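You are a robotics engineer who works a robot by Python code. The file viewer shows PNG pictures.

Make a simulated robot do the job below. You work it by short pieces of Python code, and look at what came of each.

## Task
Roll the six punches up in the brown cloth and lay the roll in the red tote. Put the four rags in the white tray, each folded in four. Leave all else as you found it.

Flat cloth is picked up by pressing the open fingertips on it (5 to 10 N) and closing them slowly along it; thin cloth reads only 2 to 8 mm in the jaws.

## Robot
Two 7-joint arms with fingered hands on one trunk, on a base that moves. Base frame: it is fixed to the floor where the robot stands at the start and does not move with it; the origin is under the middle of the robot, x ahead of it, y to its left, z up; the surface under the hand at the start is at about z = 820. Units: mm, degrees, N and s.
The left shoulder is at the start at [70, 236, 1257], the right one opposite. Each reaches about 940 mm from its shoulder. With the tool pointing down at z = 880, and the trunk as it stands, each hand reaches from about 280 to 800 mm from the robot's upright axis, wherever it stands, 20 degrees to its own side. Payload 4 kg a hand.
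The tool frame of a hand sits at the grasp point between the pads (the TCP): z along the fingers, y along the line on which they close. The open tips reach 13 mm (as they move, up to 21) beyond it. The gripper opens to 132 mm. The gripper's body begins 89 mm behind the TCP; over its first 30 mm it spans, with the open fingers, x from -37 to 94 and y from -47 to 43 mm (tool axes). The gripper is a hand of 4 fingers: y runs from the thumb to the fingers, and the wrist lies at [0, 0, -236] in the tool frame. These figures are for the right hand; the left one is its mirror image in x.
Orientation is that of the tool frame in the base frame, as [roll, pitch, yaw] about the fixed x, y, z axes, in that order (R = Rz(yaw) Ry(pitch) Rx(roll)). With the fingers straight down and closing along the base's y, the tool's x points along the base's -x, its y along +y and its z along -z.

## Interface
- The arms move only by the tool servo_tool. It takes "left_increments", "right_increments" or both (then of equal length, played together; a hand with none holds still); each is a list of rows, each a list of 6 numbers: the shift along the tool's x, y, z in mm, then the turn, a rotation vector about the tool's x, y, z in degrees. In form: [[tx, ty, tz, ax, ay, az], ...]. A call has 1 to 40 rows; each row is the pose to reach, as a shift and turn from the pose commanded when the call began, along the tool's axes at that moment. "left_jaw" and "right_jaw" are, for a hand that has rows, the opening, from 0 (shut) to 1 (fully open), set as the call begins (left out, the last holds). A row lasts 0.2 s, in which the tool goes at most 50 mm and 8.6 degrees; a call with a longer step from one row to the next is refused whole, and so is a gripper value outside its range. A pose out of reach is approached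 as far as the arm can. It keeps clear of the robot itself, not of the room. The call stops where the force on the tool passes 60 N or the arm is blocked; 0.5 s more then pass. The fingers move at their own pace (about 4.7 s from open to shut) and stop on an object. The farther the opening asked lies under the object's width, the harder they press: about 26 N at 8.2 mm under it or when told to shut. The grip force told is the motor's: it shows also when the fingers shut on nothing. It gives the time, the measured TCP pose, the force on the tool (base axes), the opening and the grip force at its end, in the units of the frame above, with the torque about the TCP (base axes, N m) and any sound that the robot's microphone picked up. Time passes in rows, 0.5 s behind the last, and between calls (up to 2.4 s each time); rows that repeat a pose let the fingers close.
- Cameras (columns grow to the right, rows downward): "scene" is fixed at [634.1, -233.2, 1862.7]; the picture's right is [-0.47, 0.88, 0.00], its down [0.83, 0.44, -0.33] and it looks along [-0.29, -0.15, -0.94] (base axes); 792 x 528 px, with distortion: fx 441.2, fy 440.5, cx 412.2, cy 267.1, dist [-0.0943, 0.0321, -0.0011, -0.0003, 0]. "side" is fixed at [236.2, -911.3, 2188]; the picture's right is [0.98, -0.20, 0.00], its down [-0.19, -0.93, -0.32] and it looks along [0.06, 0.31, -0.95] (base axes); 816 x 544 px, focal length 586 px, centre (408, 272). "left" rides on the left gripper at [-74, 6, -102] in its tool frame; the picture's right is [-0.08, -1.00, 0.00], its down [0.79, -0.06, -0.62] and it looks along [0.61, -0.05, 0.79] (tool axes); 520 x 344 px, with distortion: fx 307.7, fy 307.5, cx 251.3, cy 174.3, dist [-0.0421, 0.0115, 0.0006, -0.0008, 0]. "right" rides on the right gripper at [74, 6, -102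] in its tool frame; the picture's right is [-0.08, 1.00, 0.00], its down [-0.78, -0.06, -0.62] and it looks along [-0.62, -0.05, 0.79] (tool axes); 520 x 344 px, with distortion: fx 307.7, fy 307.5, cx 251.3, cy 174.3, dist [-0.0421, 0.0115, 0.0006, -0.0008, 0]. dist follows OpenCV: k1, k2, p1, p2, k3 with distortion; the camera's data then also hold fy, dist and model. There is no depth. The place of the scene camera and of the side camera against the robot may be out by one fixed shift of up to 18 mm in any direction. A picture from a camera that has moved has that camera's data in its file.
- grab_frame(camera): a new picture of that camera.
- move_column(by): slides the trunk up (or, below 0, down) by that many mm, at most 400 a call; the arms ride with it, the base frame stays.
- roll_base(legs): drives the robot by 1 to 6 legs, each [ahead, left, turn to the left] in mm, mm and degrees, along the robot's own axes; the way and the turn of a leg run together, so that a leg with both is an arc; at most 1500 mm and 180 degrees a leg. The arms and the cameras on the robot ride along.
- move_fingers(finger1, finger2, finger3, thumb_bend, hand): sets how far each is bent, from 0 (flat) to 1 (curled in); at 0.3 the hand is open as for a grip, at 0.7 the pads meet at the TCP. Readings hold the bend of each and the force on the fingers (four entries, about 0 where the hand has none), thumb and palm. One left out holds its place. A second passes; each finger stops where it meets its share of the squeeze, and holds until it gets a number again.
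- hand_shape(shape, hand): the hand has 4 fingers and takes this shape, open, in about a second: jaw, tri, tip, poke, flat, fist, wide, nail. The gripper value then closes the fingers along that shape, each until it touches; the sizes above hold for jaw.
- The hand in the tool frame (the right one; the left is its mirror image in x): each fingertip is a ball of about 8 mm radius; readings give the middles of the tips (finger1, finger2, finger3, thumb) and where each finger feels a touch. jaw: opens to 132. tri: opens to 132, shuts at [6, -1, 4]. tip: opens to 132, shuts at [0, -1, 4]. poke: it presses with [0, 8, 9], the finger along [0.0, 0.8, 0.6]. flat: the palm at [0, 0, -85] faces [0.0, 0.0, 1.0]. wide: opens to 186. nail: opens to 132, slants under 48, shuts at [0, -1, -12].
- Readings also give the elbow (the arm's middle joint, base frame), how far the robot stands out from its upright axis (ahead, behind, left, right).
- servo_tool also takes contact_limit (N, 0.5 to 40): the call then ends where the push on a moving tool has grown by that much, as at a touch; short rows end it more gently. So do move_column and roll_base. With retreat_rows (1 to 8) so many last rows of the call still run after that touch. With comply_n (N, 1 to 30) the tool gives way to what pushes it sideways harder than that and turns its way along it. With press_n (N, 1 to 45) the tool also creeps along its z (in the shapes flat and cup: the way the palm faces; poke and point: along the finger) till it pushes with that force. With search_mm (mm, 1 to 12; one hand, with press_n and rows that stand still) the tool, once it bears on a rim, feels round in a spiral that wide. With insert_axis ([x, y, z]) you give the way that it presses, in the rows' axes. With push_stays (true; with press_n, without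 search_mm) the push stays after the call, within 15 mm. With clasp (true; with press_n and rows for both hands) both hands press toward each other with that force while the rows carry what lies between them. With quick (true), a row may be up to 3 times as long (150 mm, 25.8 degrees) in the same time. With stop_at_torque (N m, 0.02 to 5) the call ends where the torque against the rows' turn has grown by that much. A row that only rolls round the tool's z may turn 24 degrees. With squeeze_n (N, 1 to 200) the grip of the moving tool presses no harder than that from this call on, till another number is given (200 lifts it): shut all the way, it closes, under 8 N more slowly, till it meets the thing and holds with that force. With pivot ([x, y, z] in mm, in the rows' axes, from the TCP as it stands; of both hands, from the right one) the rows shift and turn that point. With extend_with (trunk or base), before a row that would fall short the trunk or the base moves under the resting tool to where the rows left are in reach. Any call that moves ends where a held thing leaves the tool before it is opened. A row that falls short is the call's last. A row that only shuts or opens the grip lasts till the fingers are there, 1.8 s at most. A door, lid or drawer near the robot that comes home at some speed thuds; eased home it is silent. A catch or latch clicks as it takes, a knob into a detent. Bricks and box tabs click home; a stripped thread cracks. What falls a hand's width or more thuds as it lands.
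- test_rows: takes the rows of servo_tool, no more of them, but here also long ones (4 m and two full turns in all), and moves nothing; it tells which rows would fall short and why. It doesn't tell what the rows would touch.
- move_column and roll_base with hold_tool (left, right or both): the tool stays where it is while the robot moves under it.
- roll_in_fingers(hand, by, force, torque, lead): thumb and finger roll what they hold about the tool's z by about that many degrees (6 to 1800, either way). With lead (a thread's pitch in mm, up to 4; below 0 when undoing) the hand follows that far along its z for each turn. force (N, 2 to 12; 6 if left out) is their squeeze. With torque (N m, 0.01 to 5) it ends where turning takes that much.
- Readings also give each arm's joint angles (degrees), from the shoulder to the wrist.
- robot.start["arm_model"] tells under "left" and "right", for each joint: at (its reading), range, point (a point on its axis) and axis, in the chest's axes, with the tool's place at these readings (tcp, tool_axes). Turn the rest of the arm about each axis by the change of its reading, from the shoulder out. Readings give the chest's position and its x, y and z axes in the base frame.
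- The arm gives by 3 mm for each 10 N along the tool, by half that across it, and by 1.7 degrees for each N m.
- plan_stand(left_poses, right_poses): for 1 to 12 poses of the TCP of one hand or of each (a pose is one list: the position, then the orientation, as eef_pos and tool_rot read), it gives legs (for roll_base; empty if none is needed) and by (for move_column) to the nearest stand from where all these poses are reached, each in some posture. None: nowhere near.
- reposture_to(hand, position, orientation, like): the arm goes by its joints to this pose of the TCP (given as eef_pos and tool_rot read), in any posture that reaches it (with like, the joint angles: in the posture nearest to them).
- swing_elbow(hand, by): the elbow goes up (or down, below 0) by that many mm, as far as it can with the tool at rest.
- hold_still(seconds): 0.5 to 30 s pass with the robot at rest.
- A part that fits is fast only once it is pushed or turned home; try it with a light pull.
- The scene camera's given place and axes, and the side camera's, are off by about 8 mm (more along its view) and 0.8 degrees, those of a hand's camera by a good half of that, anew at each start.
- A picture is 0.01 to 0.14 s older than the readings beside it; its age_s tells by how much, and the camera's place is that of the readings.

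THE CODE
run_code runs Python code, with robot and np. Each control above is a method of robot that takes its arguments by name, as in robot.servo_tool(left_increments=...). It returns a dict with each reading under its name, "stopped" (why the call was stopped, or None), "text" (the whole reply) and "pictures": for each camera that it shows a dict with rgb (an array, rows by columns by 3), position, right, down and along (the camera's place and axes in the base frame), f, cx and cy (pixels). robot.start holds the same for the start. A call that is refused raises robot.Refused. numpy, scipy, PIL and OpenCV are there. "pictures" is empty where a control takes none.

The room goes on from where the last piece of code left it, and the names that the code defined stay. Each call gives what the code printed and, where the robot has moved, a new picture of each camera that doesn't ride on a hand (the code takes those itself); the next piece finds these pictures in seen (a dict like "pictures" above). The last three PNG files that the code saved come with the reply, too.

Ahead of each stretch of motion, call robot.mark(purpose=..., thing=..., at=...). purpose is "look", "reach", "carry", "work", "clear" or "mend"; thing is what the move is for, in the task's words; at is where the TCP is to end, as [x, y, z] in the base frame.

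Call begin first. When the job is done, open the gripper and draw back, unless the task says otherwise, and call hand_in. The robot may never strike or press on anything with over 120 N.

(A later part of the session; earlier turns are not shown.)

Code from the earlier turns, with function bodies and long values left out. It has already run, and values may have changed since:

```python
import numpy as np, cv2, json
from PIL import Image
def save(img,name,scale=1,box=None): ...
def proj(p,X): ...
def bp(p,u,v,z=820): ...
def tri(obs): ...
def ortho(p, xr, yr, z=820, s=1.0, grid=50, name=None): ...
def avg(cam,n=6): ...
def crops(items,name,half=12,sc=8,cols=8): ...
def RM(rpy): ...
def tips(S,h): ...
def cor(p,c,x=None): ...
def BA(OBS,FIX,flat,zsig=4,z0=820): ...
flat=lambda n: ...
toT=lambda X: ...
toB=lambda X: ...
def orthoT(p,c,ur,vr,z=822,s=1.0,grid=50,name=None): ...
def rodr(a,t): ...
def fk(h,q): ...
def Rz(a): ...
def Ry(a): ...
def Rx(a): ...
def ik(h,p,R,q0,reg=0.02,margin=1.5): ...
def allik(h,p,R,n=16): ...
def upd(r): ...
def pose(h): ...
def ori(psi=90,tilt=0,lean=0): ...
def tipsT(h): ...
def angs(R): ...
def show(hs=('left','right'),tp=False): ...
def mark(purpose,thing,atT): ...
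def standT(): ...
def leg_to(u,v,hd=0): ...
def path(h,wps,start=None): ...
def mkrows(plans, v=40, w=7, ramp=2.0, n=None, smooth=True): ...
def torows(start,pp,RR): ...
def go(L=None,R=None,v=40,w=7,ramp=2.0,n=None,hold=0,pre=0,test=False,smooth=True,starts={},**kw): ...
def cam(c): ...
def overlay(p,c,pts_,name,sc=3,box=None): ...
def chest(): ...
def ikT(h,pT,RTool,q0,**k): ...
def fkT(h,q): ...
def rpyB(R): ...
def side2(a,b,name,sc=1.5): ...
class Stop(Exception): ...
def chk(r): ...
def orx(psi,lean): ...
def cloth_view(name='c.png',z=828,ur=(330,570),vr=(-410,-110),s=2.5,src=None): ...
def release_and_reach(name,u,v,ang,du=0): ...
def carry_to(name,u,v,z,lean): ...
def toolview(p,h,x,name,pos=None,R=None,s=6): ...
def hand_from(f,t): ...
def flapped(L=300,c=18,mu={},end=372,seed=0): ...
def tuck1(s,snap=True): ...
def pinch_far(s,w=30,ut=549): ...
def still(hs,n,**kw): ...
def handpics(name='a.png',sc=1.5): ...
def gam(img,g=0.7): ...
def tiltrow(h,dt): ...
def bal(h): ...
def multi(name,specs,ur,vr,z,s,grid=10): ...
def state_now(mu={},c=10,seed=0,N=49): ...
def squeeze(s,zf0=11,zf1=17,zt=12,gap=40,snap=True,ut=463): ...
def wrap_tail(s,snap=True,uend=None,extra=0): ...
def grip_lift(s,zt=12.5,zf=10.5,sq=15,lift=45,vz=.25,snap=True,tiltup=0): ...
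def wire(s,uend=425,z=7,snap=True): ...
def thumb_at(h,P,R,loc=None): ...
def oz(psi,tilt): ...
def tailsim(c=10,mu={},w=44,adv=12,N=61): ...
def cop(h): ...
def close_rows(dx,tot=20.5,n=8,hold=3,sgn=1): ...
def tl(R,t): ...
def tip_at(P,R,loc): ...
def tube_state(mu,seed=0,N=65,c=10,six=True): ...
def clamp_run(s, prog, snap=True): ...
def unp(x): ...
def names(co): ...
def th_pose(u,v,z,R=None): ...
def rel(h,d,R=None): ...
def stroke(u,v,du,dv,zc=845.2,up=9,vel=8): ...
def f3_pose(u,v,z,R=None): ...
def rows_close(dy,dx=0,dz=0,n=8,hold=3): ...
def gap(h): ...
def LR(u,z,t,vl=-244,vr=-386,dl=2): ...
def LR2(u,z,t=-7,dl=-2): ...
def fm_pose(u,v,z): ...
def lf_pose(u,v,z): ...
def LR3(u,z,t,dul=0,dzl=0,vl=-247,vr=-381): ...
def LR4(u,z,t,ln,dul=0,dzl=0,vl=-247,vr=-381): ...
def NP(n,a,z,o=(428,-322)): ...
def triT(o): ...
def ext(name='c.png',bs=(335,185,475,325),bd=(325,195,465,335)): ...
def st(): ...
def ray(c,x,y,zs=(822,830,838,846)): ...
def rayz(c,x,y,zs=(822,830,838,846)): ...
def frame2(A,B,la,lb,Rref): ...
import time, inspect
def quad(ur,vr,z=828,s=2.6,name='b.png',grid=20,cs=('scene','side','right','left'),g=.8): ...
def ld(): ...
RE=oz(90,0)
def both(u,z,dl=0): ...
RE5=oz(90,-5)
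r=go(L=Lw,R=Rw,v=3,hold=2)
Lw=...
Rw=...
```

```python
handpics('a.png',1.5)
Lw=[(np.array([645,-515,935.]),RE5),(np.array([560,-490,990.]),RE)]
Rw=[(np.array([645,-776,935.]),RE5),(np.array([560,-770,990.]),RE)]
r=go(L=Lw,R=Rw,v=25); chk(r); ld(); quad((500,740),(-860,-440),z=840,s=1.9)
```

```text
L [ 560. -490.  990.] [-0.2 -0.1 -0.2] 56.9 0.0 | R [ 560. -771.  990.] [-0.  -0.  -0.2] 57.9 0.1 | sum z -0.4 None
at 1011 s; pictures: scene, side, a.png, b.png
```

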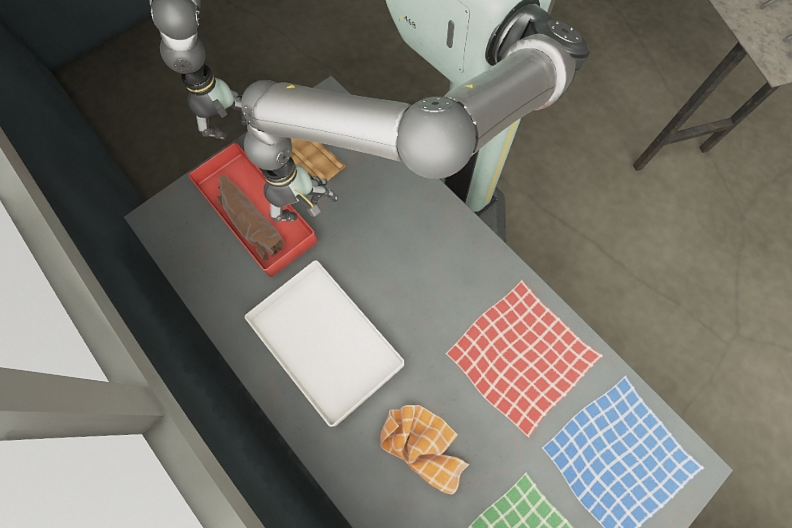

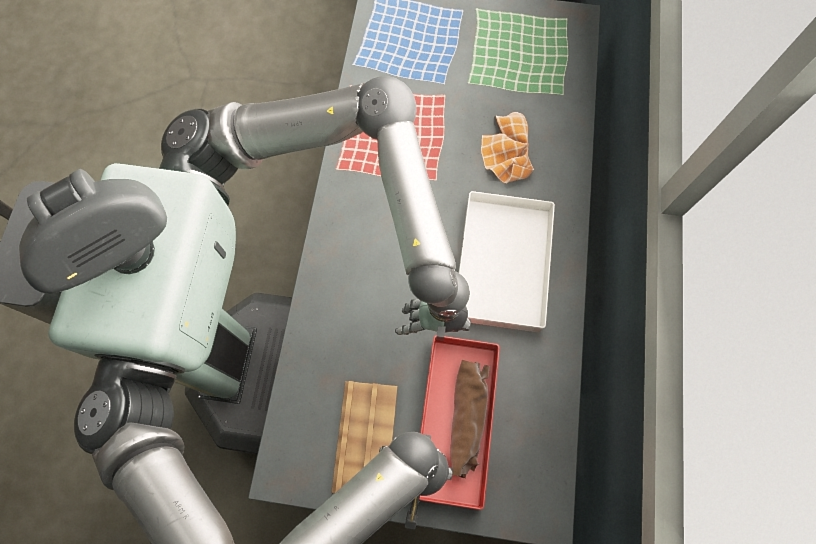

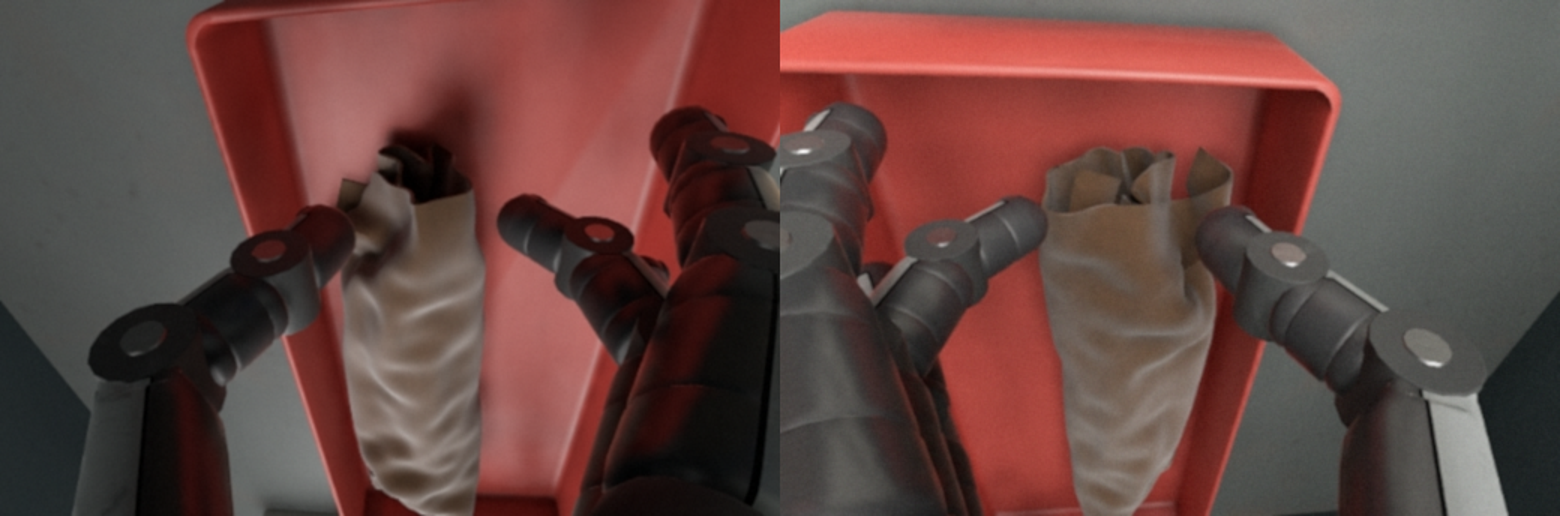

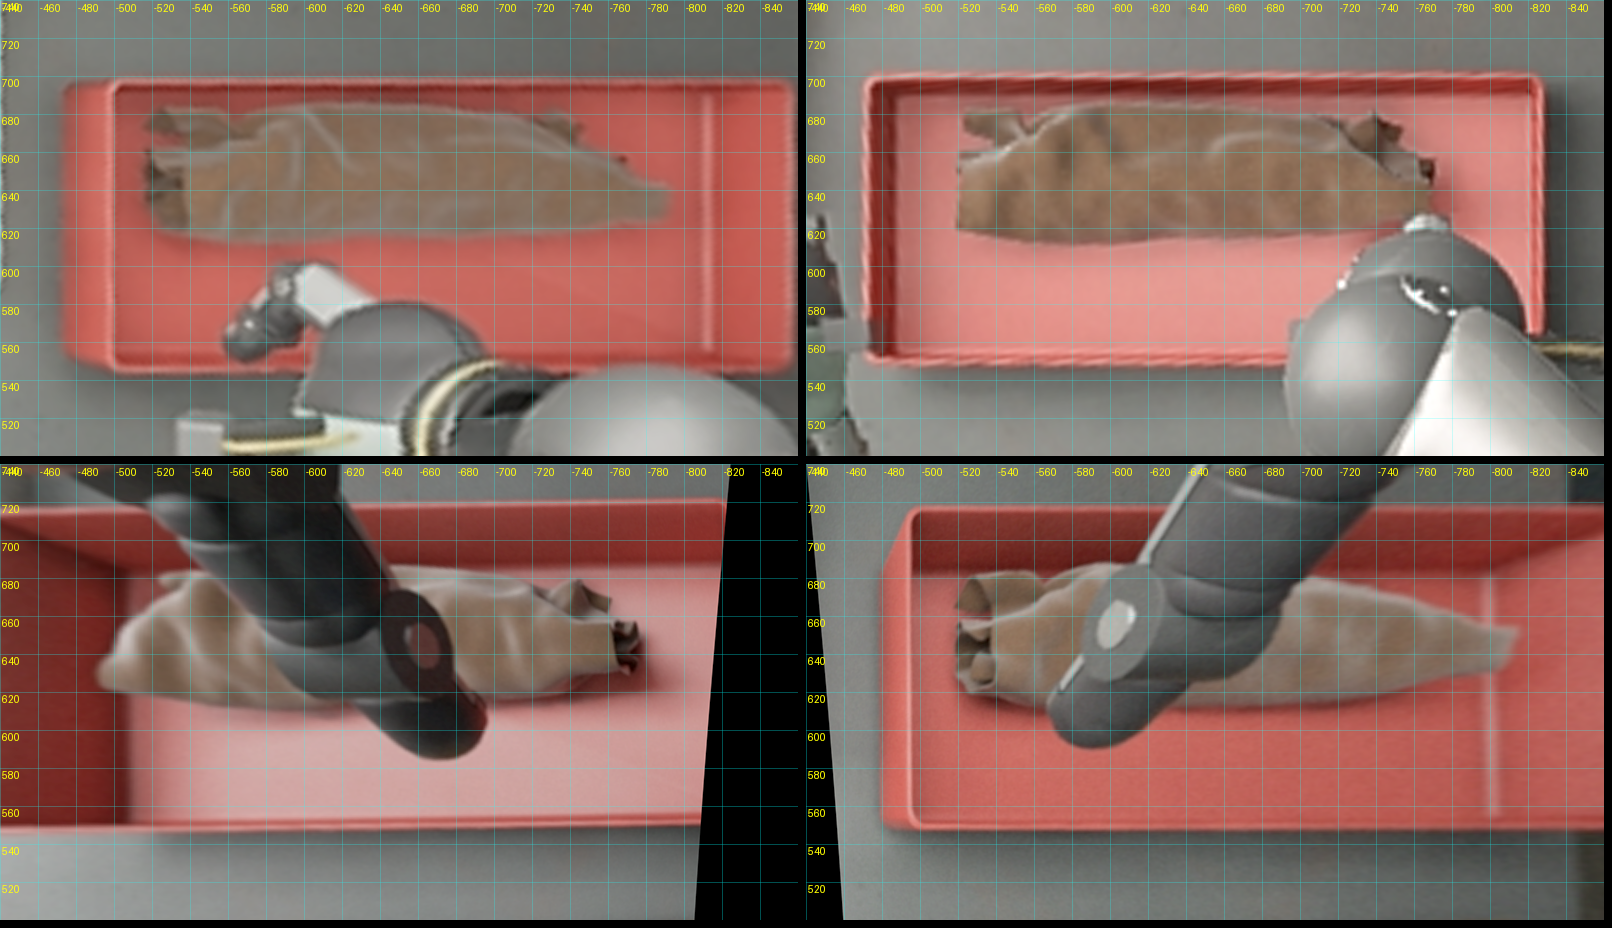

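```python
PS0=avg('scene',5); PD0=avg('side',5)
a=orthoT(PS0,'scene',(190,840),(-130,540),z=822,s=1.3,grid=50); b=orthoT(PD0,'side',(190,840),(-130,540),z=822,s=1.3,grid=50)
im=Image.new('RGB',(a.width*2+8,a.height)); im.paste(a,(0,0)); im.paste(b,(a.width+8,0)); im.save('b.png')
a=orthoT(PS0,'scene',(570,780),(-80,200),z=835,s=3,grid=20); b=orthoT(PD0,'side',(570,780),(-80,200),z=835,s=3,grid=20)
im=Image.new('RGB',(a.width*2+8,a.height)); im.paste(a,(0,0)); im.paste(b,(a.width+8,0)); im.save('c.png')
```

```text
at 1011 s; pictures: b.png, c.png
```

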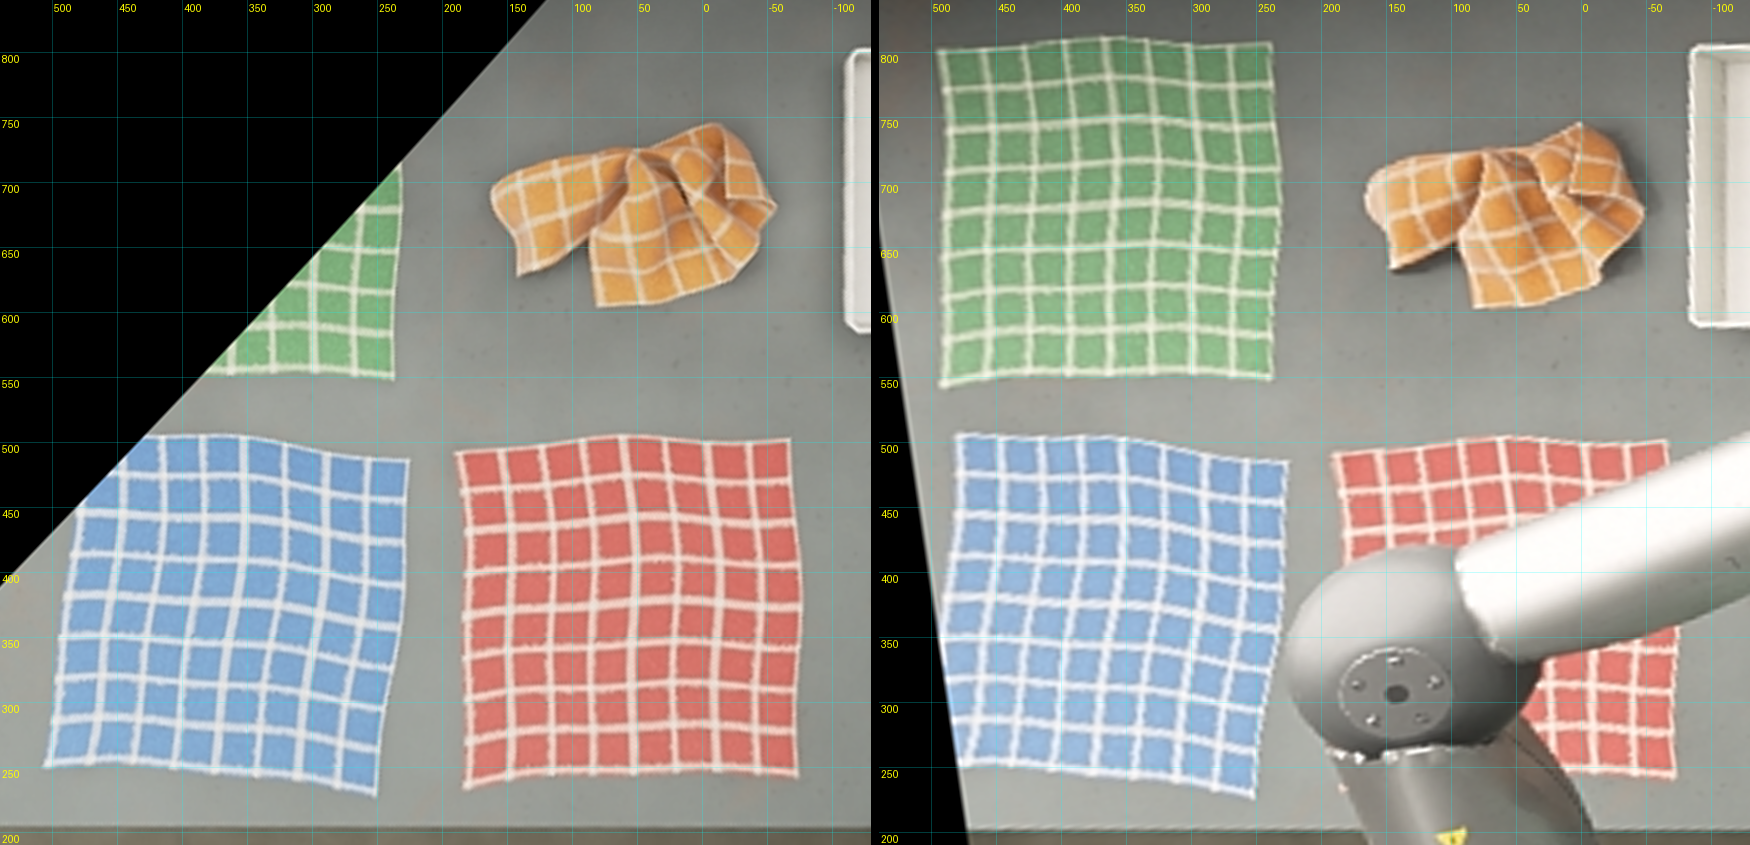

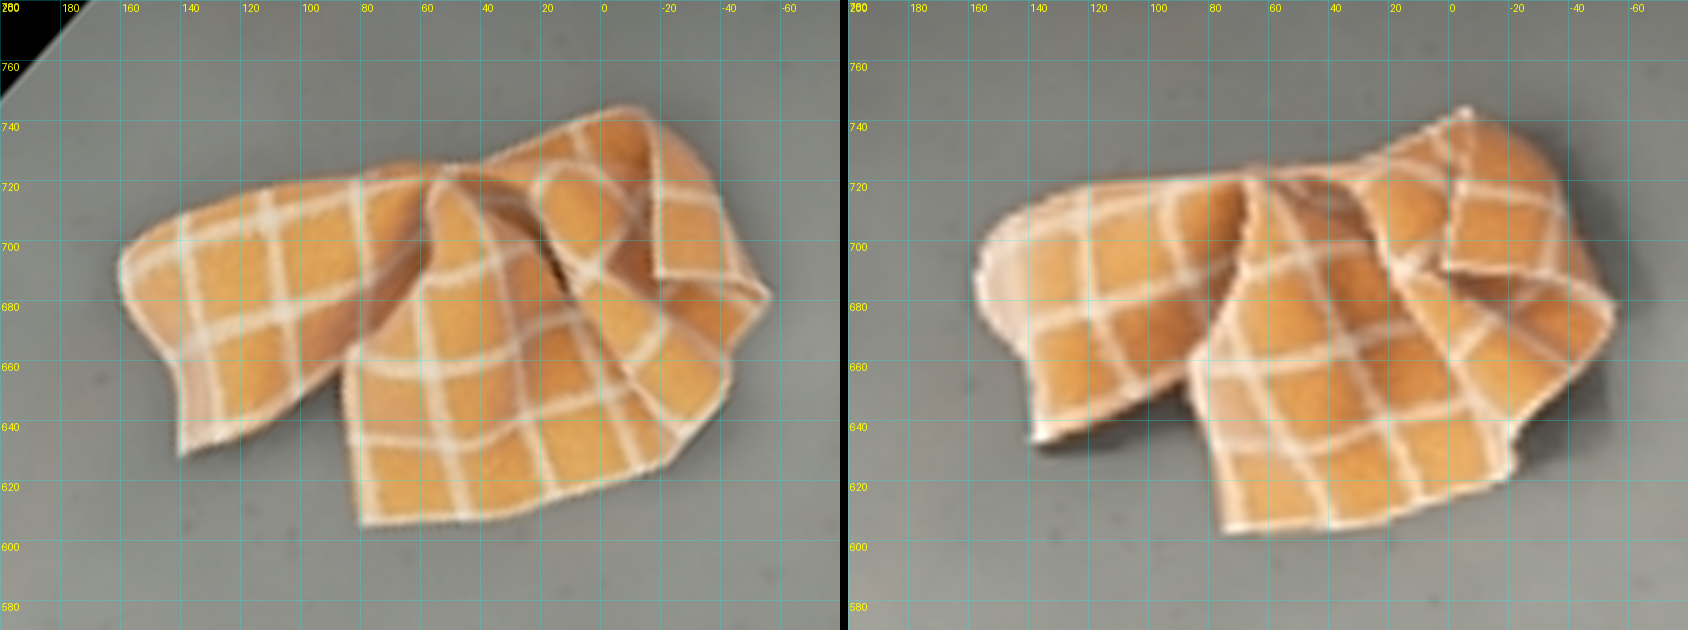

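```python
mark('reach','red rag',[374,-65,870])
leg=leg_to(10,170,0); print(leg); t0=time.time()
upd(robot.roll_base(legs=[leg])); show(); print(standT(), time.time()-t0)
```

```text
[-7.836532814019722, 699.3552931473941, -0.3000000000000007]
left T [550.6 211.1 990.2] psi,tilt,lean [89.5 -0.3 -0.3] F [-0.4  0.4  0.6] w 81.6 g 0.0 ff [0.0, 0.0, 0.1, 0.1, 0.1, 0.1] q [ 112.   13. -113.   93.  -71.   20.  -11.]
right T [548.5 -69.1 990.5] psi,tilt,lean [89.8 -0.2 -0.3] F [0.1 1.  1.5] w 81.6 g 0.0 ff [0.0, 0.0, 0.0, 0.0, 0.0, 0.0] q [ 116.   40. -119.  103.  -74.   16.  -30.]
t 1014.8 stopped None []
(np.float64(13.289424387617702), np.float64(175.05048186007883), np.float64(0.0)) 1.2366185188293457
at 1015 s; pictures: scene, side
```

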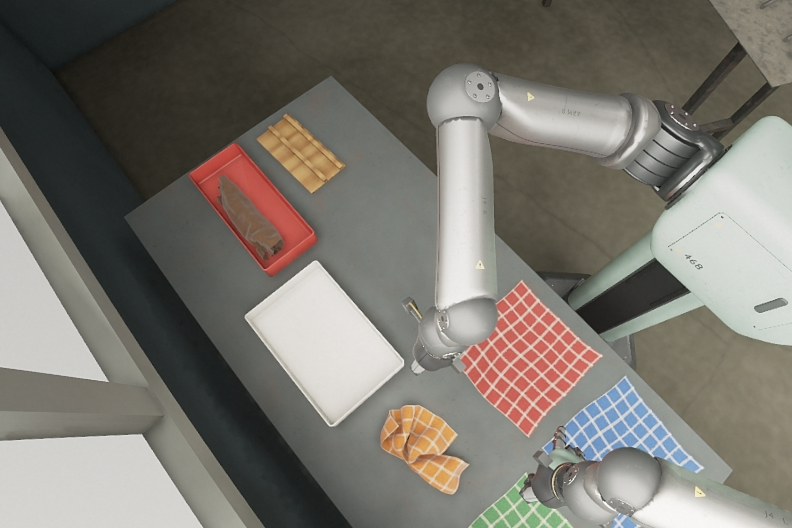

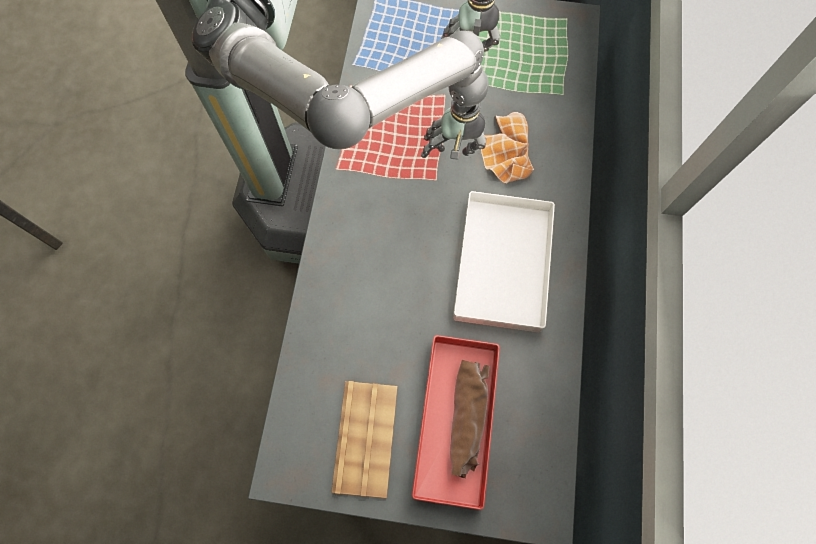

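```python
RE=oz(91.5,0)
Lw=[(np.array([400,176,920.]),RE),(np.array([367,172,865.]),RE)]
Rw=[(np.array([405,-66,920.]),RE),(np.array([374,-65,865.]),RE)]
mark('reach','red rag',[374,-65,835])
r=go(L=Lw,R=Rw,v=35,left_jaw=0.28,right_jaw=0.28,hold=1); chk(r); show(tp=True); handpics('a.png',1.5); quad((290,450),(-110,220),z=822,s=2.4,cs=('right','left'))
```

```text
left T [367.7 170.  865. ] psi,tilt,lean [91.5  0.   0.1] F [-0.2  0.   0.5] w 35.7 g 0.1 ff [0.0, 0.0, 0.0, 0.1, 0.1, 0.0] q [  98.    7. -113.  118.  -67.   -4.   20.]
   tips [[-22.8, 102.9, -12.4], [0.0, 27.3, 6.4], [22.8, 101.8, -11.7], [0.4, -28.0, 3.5]] bend [0.0, 0.59, 0.01, 0.59] T [[264.2, 190.1, 877.4], [340.4, 169.3, 858.6], [266.5, 144.5, 876.7], [395.7, 170.3, 861.5]]
right T [374.3 -67.2 863.9] psi,tilt,lean [91.3 -0.1  0.5] F [-0.3  0.8  1.5] w 37.7 g 0.2 ff [0.0, 0.0, 0.0, 0.0, 0.1, 0.1] q [ 104.   51. -126.  134.  -65.  -10.  -14.]
   tips [[22.5, 102.7, -10.1], [0.9, 26.1, 4.7], [-23.1, 101.0, -10.9], [0.2, -28.0, 2.7]] bend [0.01, 0.59, 0.01, 0.59] T [[272.1, -92.1, 873.6], [348.2, -68.6, 859.1], [272.8, -46.5, 874.8], [402.3, -66.7, 861.2]]
t 1017.7 stopped None []
at 1018 s; pictures: scene, side, a.png, b.png
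```

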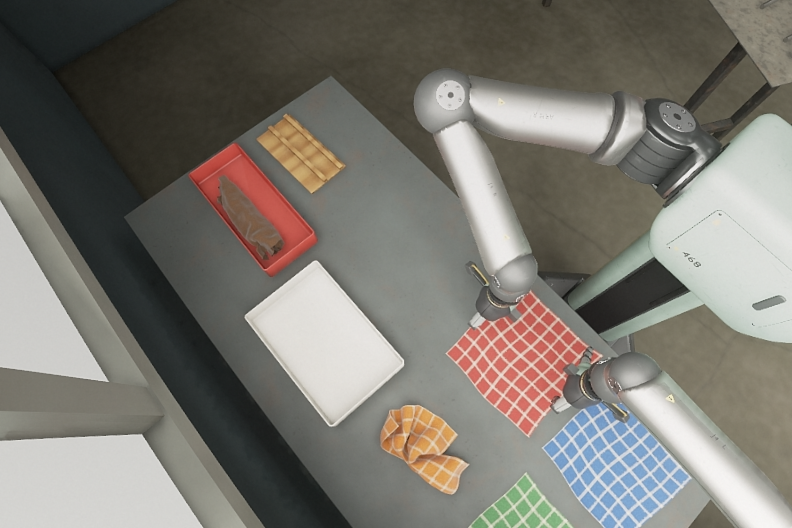

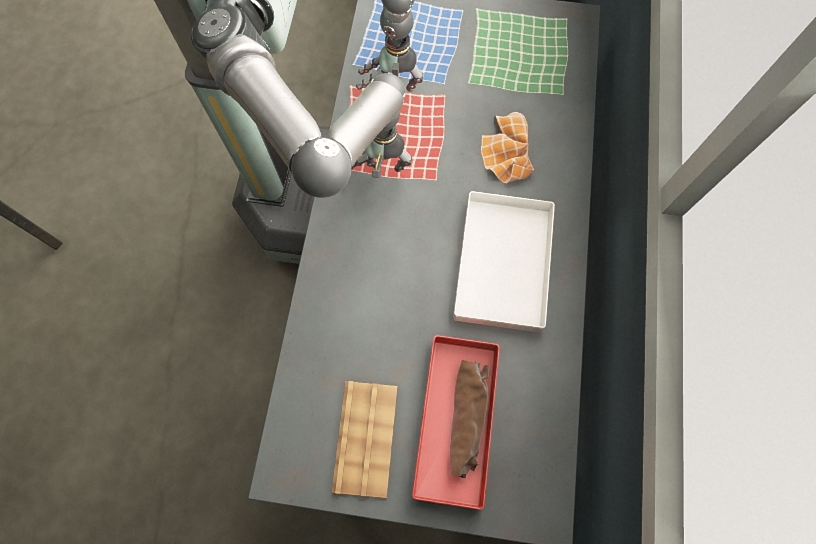

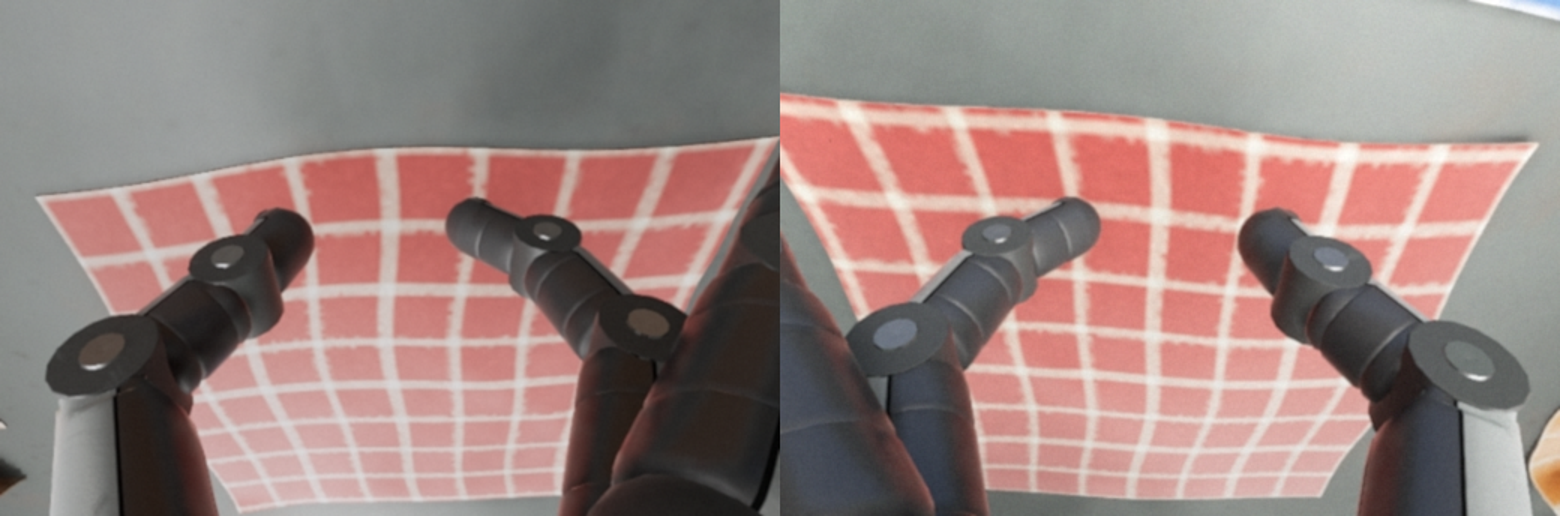

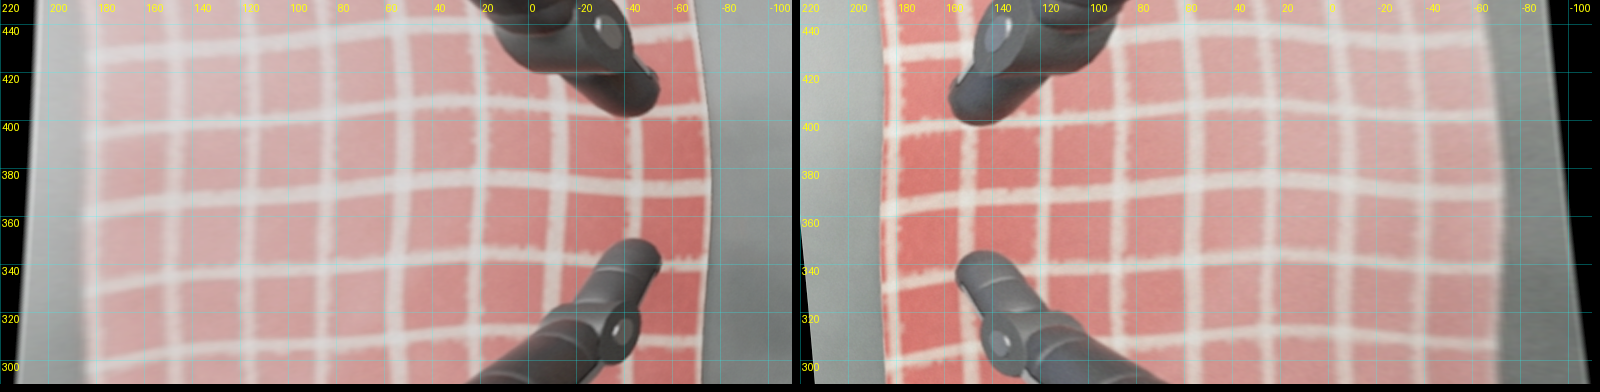

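```python
Lw=[(np.array([364.5,174,835.]),RE)]; Rw=[(np.array([371,-63.5,835.5]),RE)]
r=go(L=Lw,R=Rw,v=12); chk(r)
mark('work','red rag: pinch its centre line',[371,-63,832])
r=still(('left','right'),4,press_n=8); show(tp=True)
r=still(('left','right'),11,press_n=8,squeeze_n=10,left_jaw=0,right_jaw=0); chk(r); show(tp=True); st(); handpics('a.png',1.5)
```

```text
left T [364.2 173.3 833.1] psi,tilt,lean [91.5  0.1  0.1] F [-0.8  0.5  5.3] w 37.4 g 0.1 ff [0.0, 0.0, 0.0, 0.0, 0.0, 0.0] q [  95.    6. -117.  116.  -64.   -7.   19.]
   tips [[-22.8, 102.9, -12.4], [-0.5, 26.2, 5.4], [22.8, 101.8, -11.7], [0.4, -28.0, 3.5]] bend [0.0, 0.59, 0.01, 0.59] T [[260.8, 193.4, 845.7], [338.0, 173.1, 827.7], [263.1, 147.8, 844.9], [392.2, 173.7, 829.6]]
right T [370.5 -63.1 835. ] psi,tilt,lean [91.8 -0.  -0.1] F [-0.6  0.2  8. ] w 37.7 g 0.1 ff [0.0, 0.0, 0.1, 0.0, 0.0, 0.0] q [  97.   50. -123.  131.  -65.  -15.  -15.]
   tips [[22.5, 102.7, -10.1], [0.9, 26.1, 4.7], [-23.1, 101.0, -10.9], [0.2, -28.0, 2.7]] bend [0.01, 0.59, 0.01, 0.58] T [[268.5, -88.8, 845.1], [344.4, -64.9, 830.3], [268.8, -43.2, 845.9], [398.5, -62.5, 832.3]]
t 1020.1 stopped None []
left T [364.4 173.1 833.8] psi,tilt,lean [91.5 -0.2  0. ] F [ 0.6 -0.4  8. ] w 0.0 g 10.2 ff [0.1, 0.1, 0.1, 0.0, 2.4, 0.1] q [  95.    6. -117.  117.  -64.   -8.   19.]
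   tips [[-23.3, 78.0, 3.6], [-0.4, 6.6, 5.7], [23.4, 77.5, 3.2], [0.0, -11.4, 4.8]] bend [0.26, 0.7, 0.26, 0.7] T [[285.8, 194.3, 829.9], [357.8, 173.3, 828.1], [287.6, 147.7, 830.3], [375.8, 173.4, 829.0]]
right T [370.6 -62.6 834.5] psi,tilt,lean [91.9 -0.  -0.3] F [-0.4  1.1  8.5] w 0.0 g 10.2 ff [0.0, 0.1, 0.0, 0.1, 0.0, 0.0] q [  96.   50. -123.  131.  -66.  -15.  -15.]
   tips [[23.2, 85.5, -0.5], [-0.1, 6.0, 5.3], [-23.3, 76.6, 3.8], [-0.6, -5.5, 3.1]] bend [0.16, 0.71, 0.27, 0.7] T [[285.9, -88.6, 835.1], [364.6, -62.7, 829.2], [293.3, -41.8, 830.6], [376.1, -61.8, 831.4]]
t 1024.5 stopped None []
R [371. -63. 834.] [-0.4  1.1  8.5] 11.7 | L [ 0.6 -0.4  8. ] 18.0 10.2 [[286.0, 830.0], [358.0, 828.0], [288.0, 830.0], [376.0, 829.0]]
at 1025 s; pictures: scene, side, a.png
```

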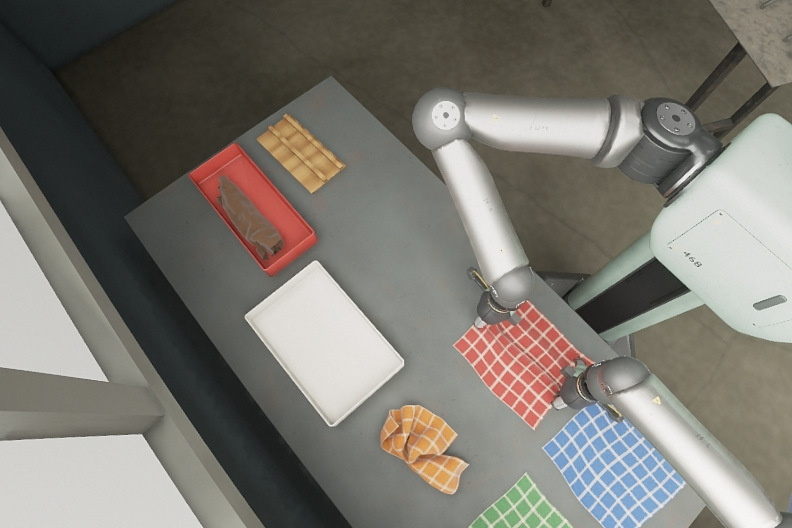

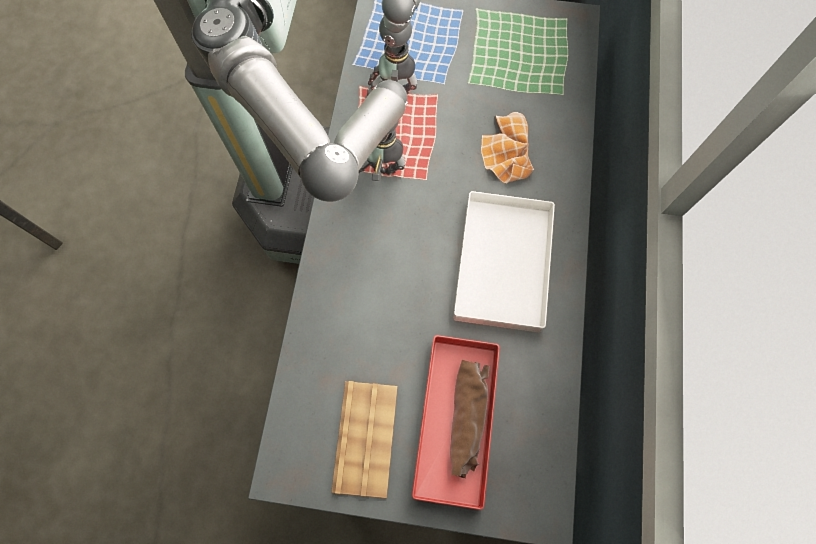

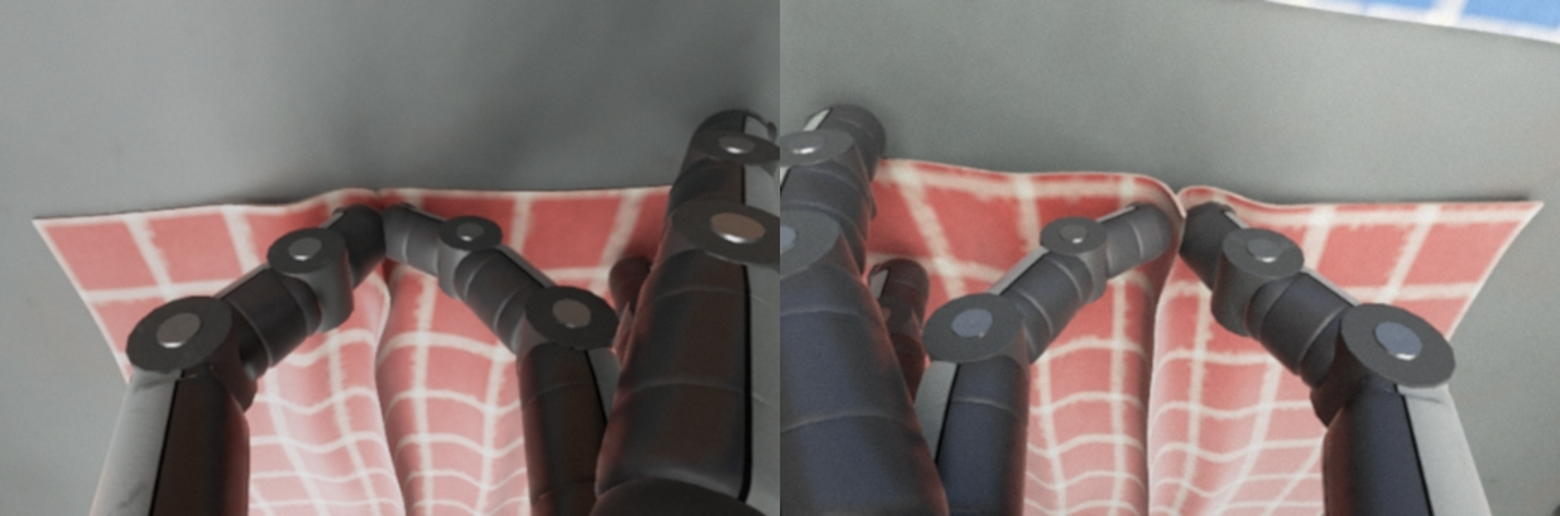

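```python
r=go(L=[rel('left',(0,0,14))],R=[rel('right',(0,0,14))],v=7,hold=1); chk(r); show(tp=True); st(); handpics('a.png',1.5)
```

```text
left T [364.1 173.9 845.4] psi,tilt,lean [91.5  0.   0.1] F [-0.2  0.   0.3] w 0.0 g 10.1 ff [0.1, 0.0, 0.0, 0.1, 0.0, 0.0] q [  96.    7. -116.  118.  -65.   -6.   20.]
   tips [[-23.3, 78.0, 3.6], [-0.4, 6.6, 5.7], [23.4, 77.5, 3.2], [0.0, -9.4, 3.9]] bend [0.26, 0.7, 0.26, 0.7] T [[285.5, 195.2, 841.8], [357.5, 174.2, 839.7], [287.3, 148.5, 842.2], [373.5, 174.2, 841.5]]
right T [370.6 -63.8 846.2] psi,tilt,lean [91.8  0.1 -0.4] F [-0.7  0.7  1.5] w 0.0 g 10.0 ff [0.0, 0.0, 0.0, 0.0, 0.0, 0.0] q [  98.   50. -122.  132.  -67.  -13.  -14.]
   tips [[23.5, 87.4, -0.3], [-0.1, 6.0, 5.3], [-23.3, 76.6, 3.8], [-0.6, -5.5, 3.1]] bend [0.16, 0.71, 0.27, 0.7] T [[284.0, -90.1, 846.8], [364.6, -64.0, 840.9], [293.3, -43.0, 842.4], [376.1, -63.1, 843.1]]
t 1026.0 stopped None []
R [371. -64. 846.] [-0.7  0.7  1.5] 11.7 | L [-0.2  0.   0.3] 16.1 10.1 [[286.0, 842.0], [358.0, 840.0], [287.0, 842.0], [374.0, 842.0]]
at 1026 s; pictures: scene, side, a.png
```

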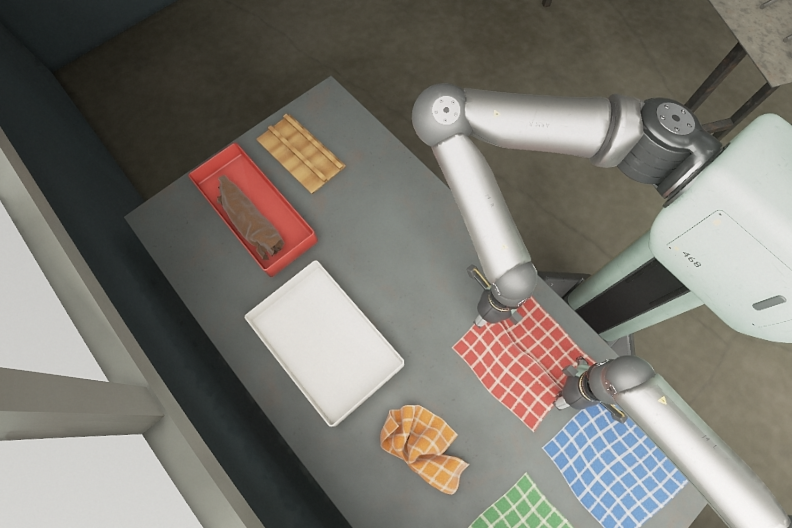

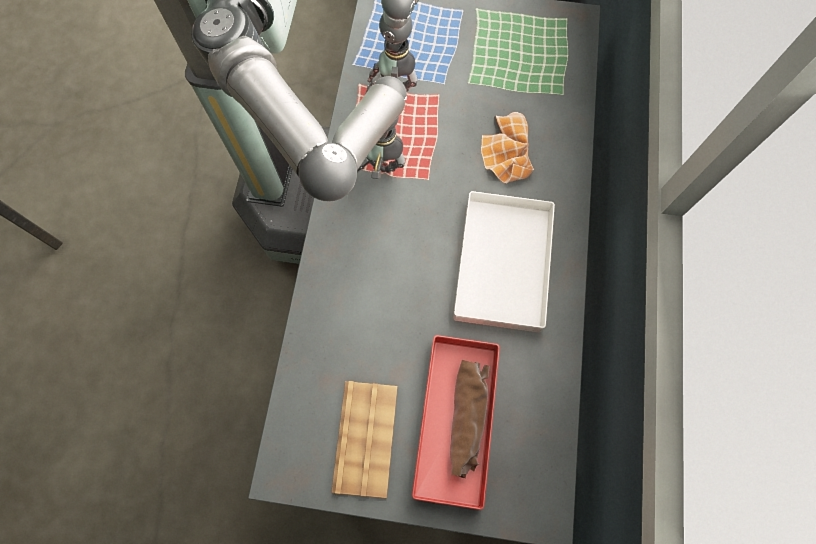

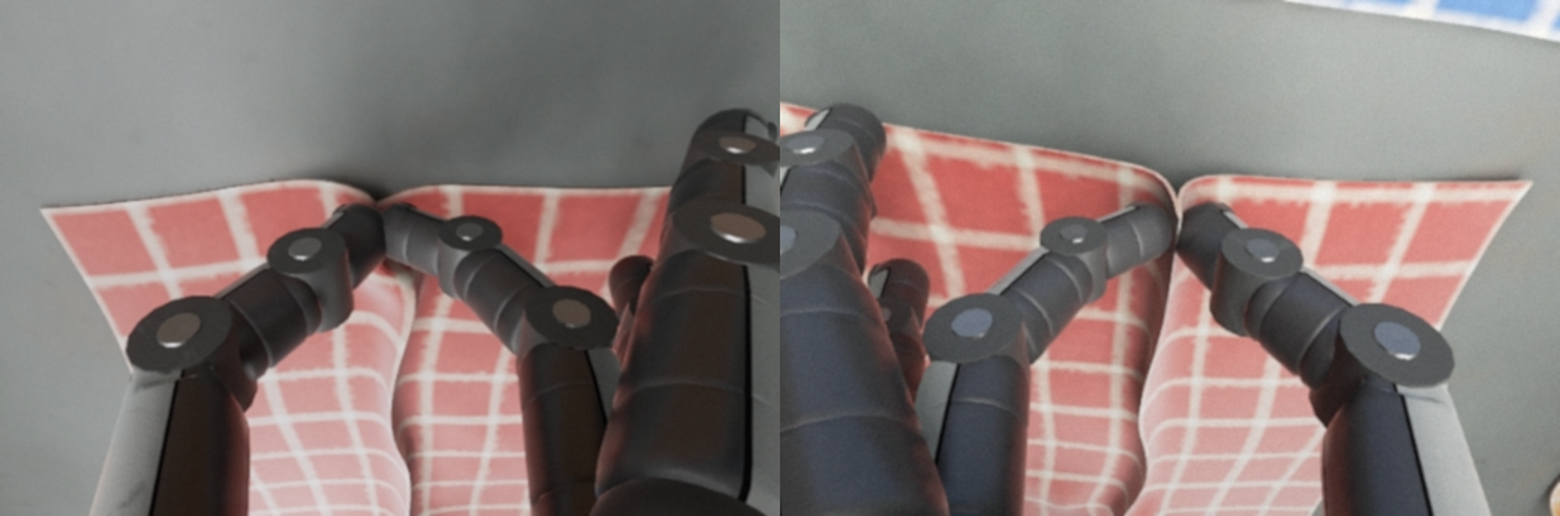

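```python
mark('mend','red rag: pinch the standing pleat again',[371,-60,835])
RE2=oz(91.5,2)
r=go(R=[(np.array([371,-61,846.]),RE2),(np.array([371,-60,835.5]),RE2)],n=4,pre=3,hold=1,right_jaw=0.2); chk(r); show(('right',),tp=True); pa=cam('right')
r=still(('right',),9,squeeze_n=10,right_jaw=0); chk(r); show(('right',),tp=True); st(); side2(pa['rgb'],cam('right')['rgb'],'a.png',1.5)
```

```text
right T [371.2 -59.8 836.1] psi,tilt,lean [91.4  1.8  0.1] F [-0.2  0.8  3.3] w 25.2 g 0.1 ff [0.0, 0.0, 0.1, 0.1, 0.0, 0.1] q [  96.   49. -122.  130.  -66.  -12.  -15.]
   tips [[22.8, 99.1, -9.4], [-0.6, 20.8, 5.6], [-22.9, 103.1, -11.7], [-0.3, -23.6, 4.1]] bend [0.04, 0.62, 0.0, 0.62] T [[273.0, -85.0, 848.6], [350.2, -59.7, 831.2], [268.0, -39.4, 851.1], [394.6, -58.9, 831.3]]
t 1028.6 stopped None []
right T [371.3 -60.  836.3] psi,tilt,lean [91.4  1.9 -0. ] F [-0.1  0.9  4.1] w 0.0 g 10.0 ff [0.0, 0.0, 0.0, 0.0, 0.2, 0.1] q [  96.   49. -122.  130.  -66.  -12.  -15.]
   tips [[23.4, 77.9, 4.6], [-0.2, 7.1, 5.5], [-22.9, 78.8, 3.8], [0.4, -11.0, 3.2]] bend [0.27, 0.7, 0.26, 0.7] T [[293.9, -85.3, 834.3], [364.0, -60.0, 831.0], [291.8, -39.0, 835.1], [382.2, -60.1, 832.7]]
t 1032.2 stopped None []
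R [371. -60. 836.] [-0.1  0.9  4.1] 18.3 | L [-0.5 -0.2  0.3] 16.1 10.1 [[285.0, 842.0], [357.0, 839.0], [287.0, 842.0], [373.0, 841.0]]
at 1032 s; pictures: scene, side, a.png
```

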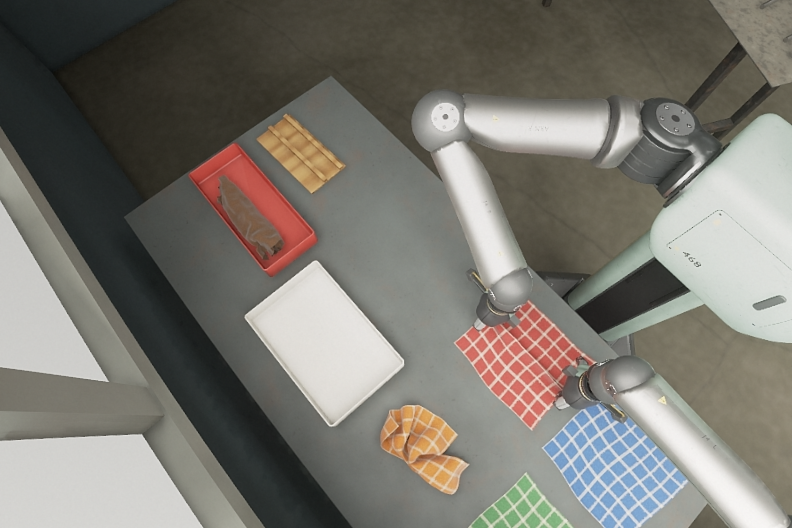

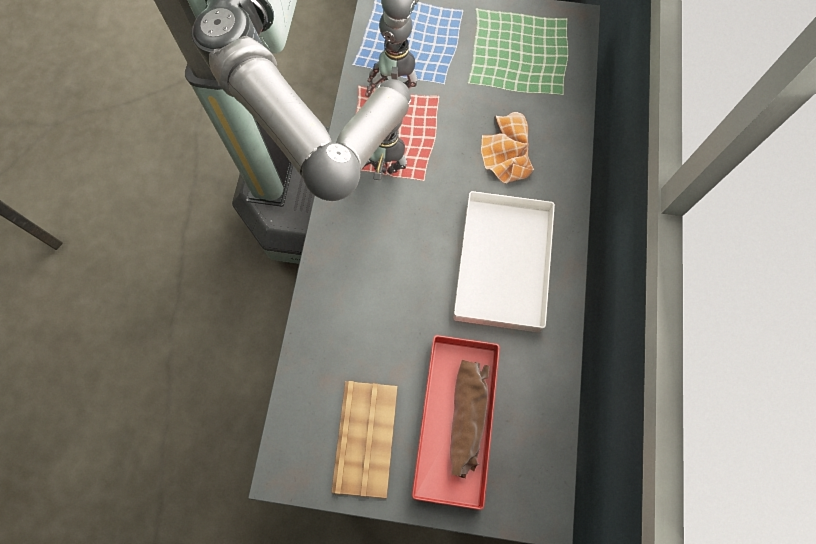

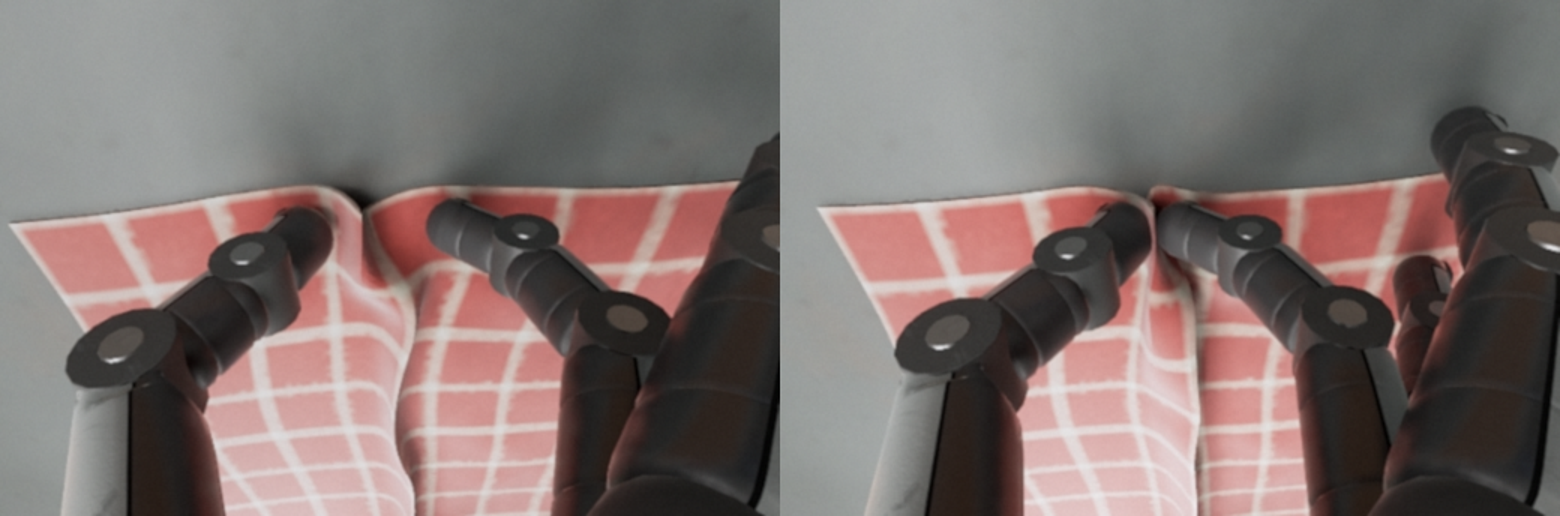

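```python
RE=oz(90,0)
Lw=[(np.array([362,174,880.]),RE),(np.array([350,174,930.]),RE),(np.array([338,174,968.]),RE)]
Rw=[(np.array([368,-61,878.]),RE),(np.array([352,-62,931.]),RE),(np.array([338,-62,970.]),RE)]
mark('work','red rag: fold in half',[500,-62,842])
r=go(L=Lw,R=Rw,v=20,hold=1); chk(r); show(); st(); handpics('a.png',1.5); ext('c.png',bs=(430,260,630,460),bd=(300,20,500,220))
```

```text
left T [339.5 173.9 963.7] psi,tilt,lean [90.   0.   0.3] F [-0.5 -0.2  0.3] w 0.0 g 10.3 ff [0.0, 0.0, 0.0, 0.1, 0.0, 0.0] q [ 112.    9. -106.  129.  -68.    9.   29.]
right T [346.7 -61.4 950. ] psi,tilt,lean [90.1  0.1  0.1] F [0.1 0.8 1.4] w 0.0 g 10.2 ff [0.0, 0.1, 0.0, 0.0, 0.0, 0.0] q [ 101.   56. -102.  145.  -84.    2.   -2.]
t 1034.4 stopped None ['right hand out of reach, approached as far as the arm can: row 8 (row 8: joint 4, 5 at its end (1 is at the shoulder); short by 16.0 mm and 0.0 degrees)']
R [347. -61. 950.] [0.1 0.8 1.4] 17.0 | L [-0.5 -0.2  0.3] 16.1 10.3 [[261.0, 960.0], [333.0, 958.0], [262.0, 960.0], [349.0, 960.0]]
at 1038 s; pictures: scene, side, a.png, c.png
```

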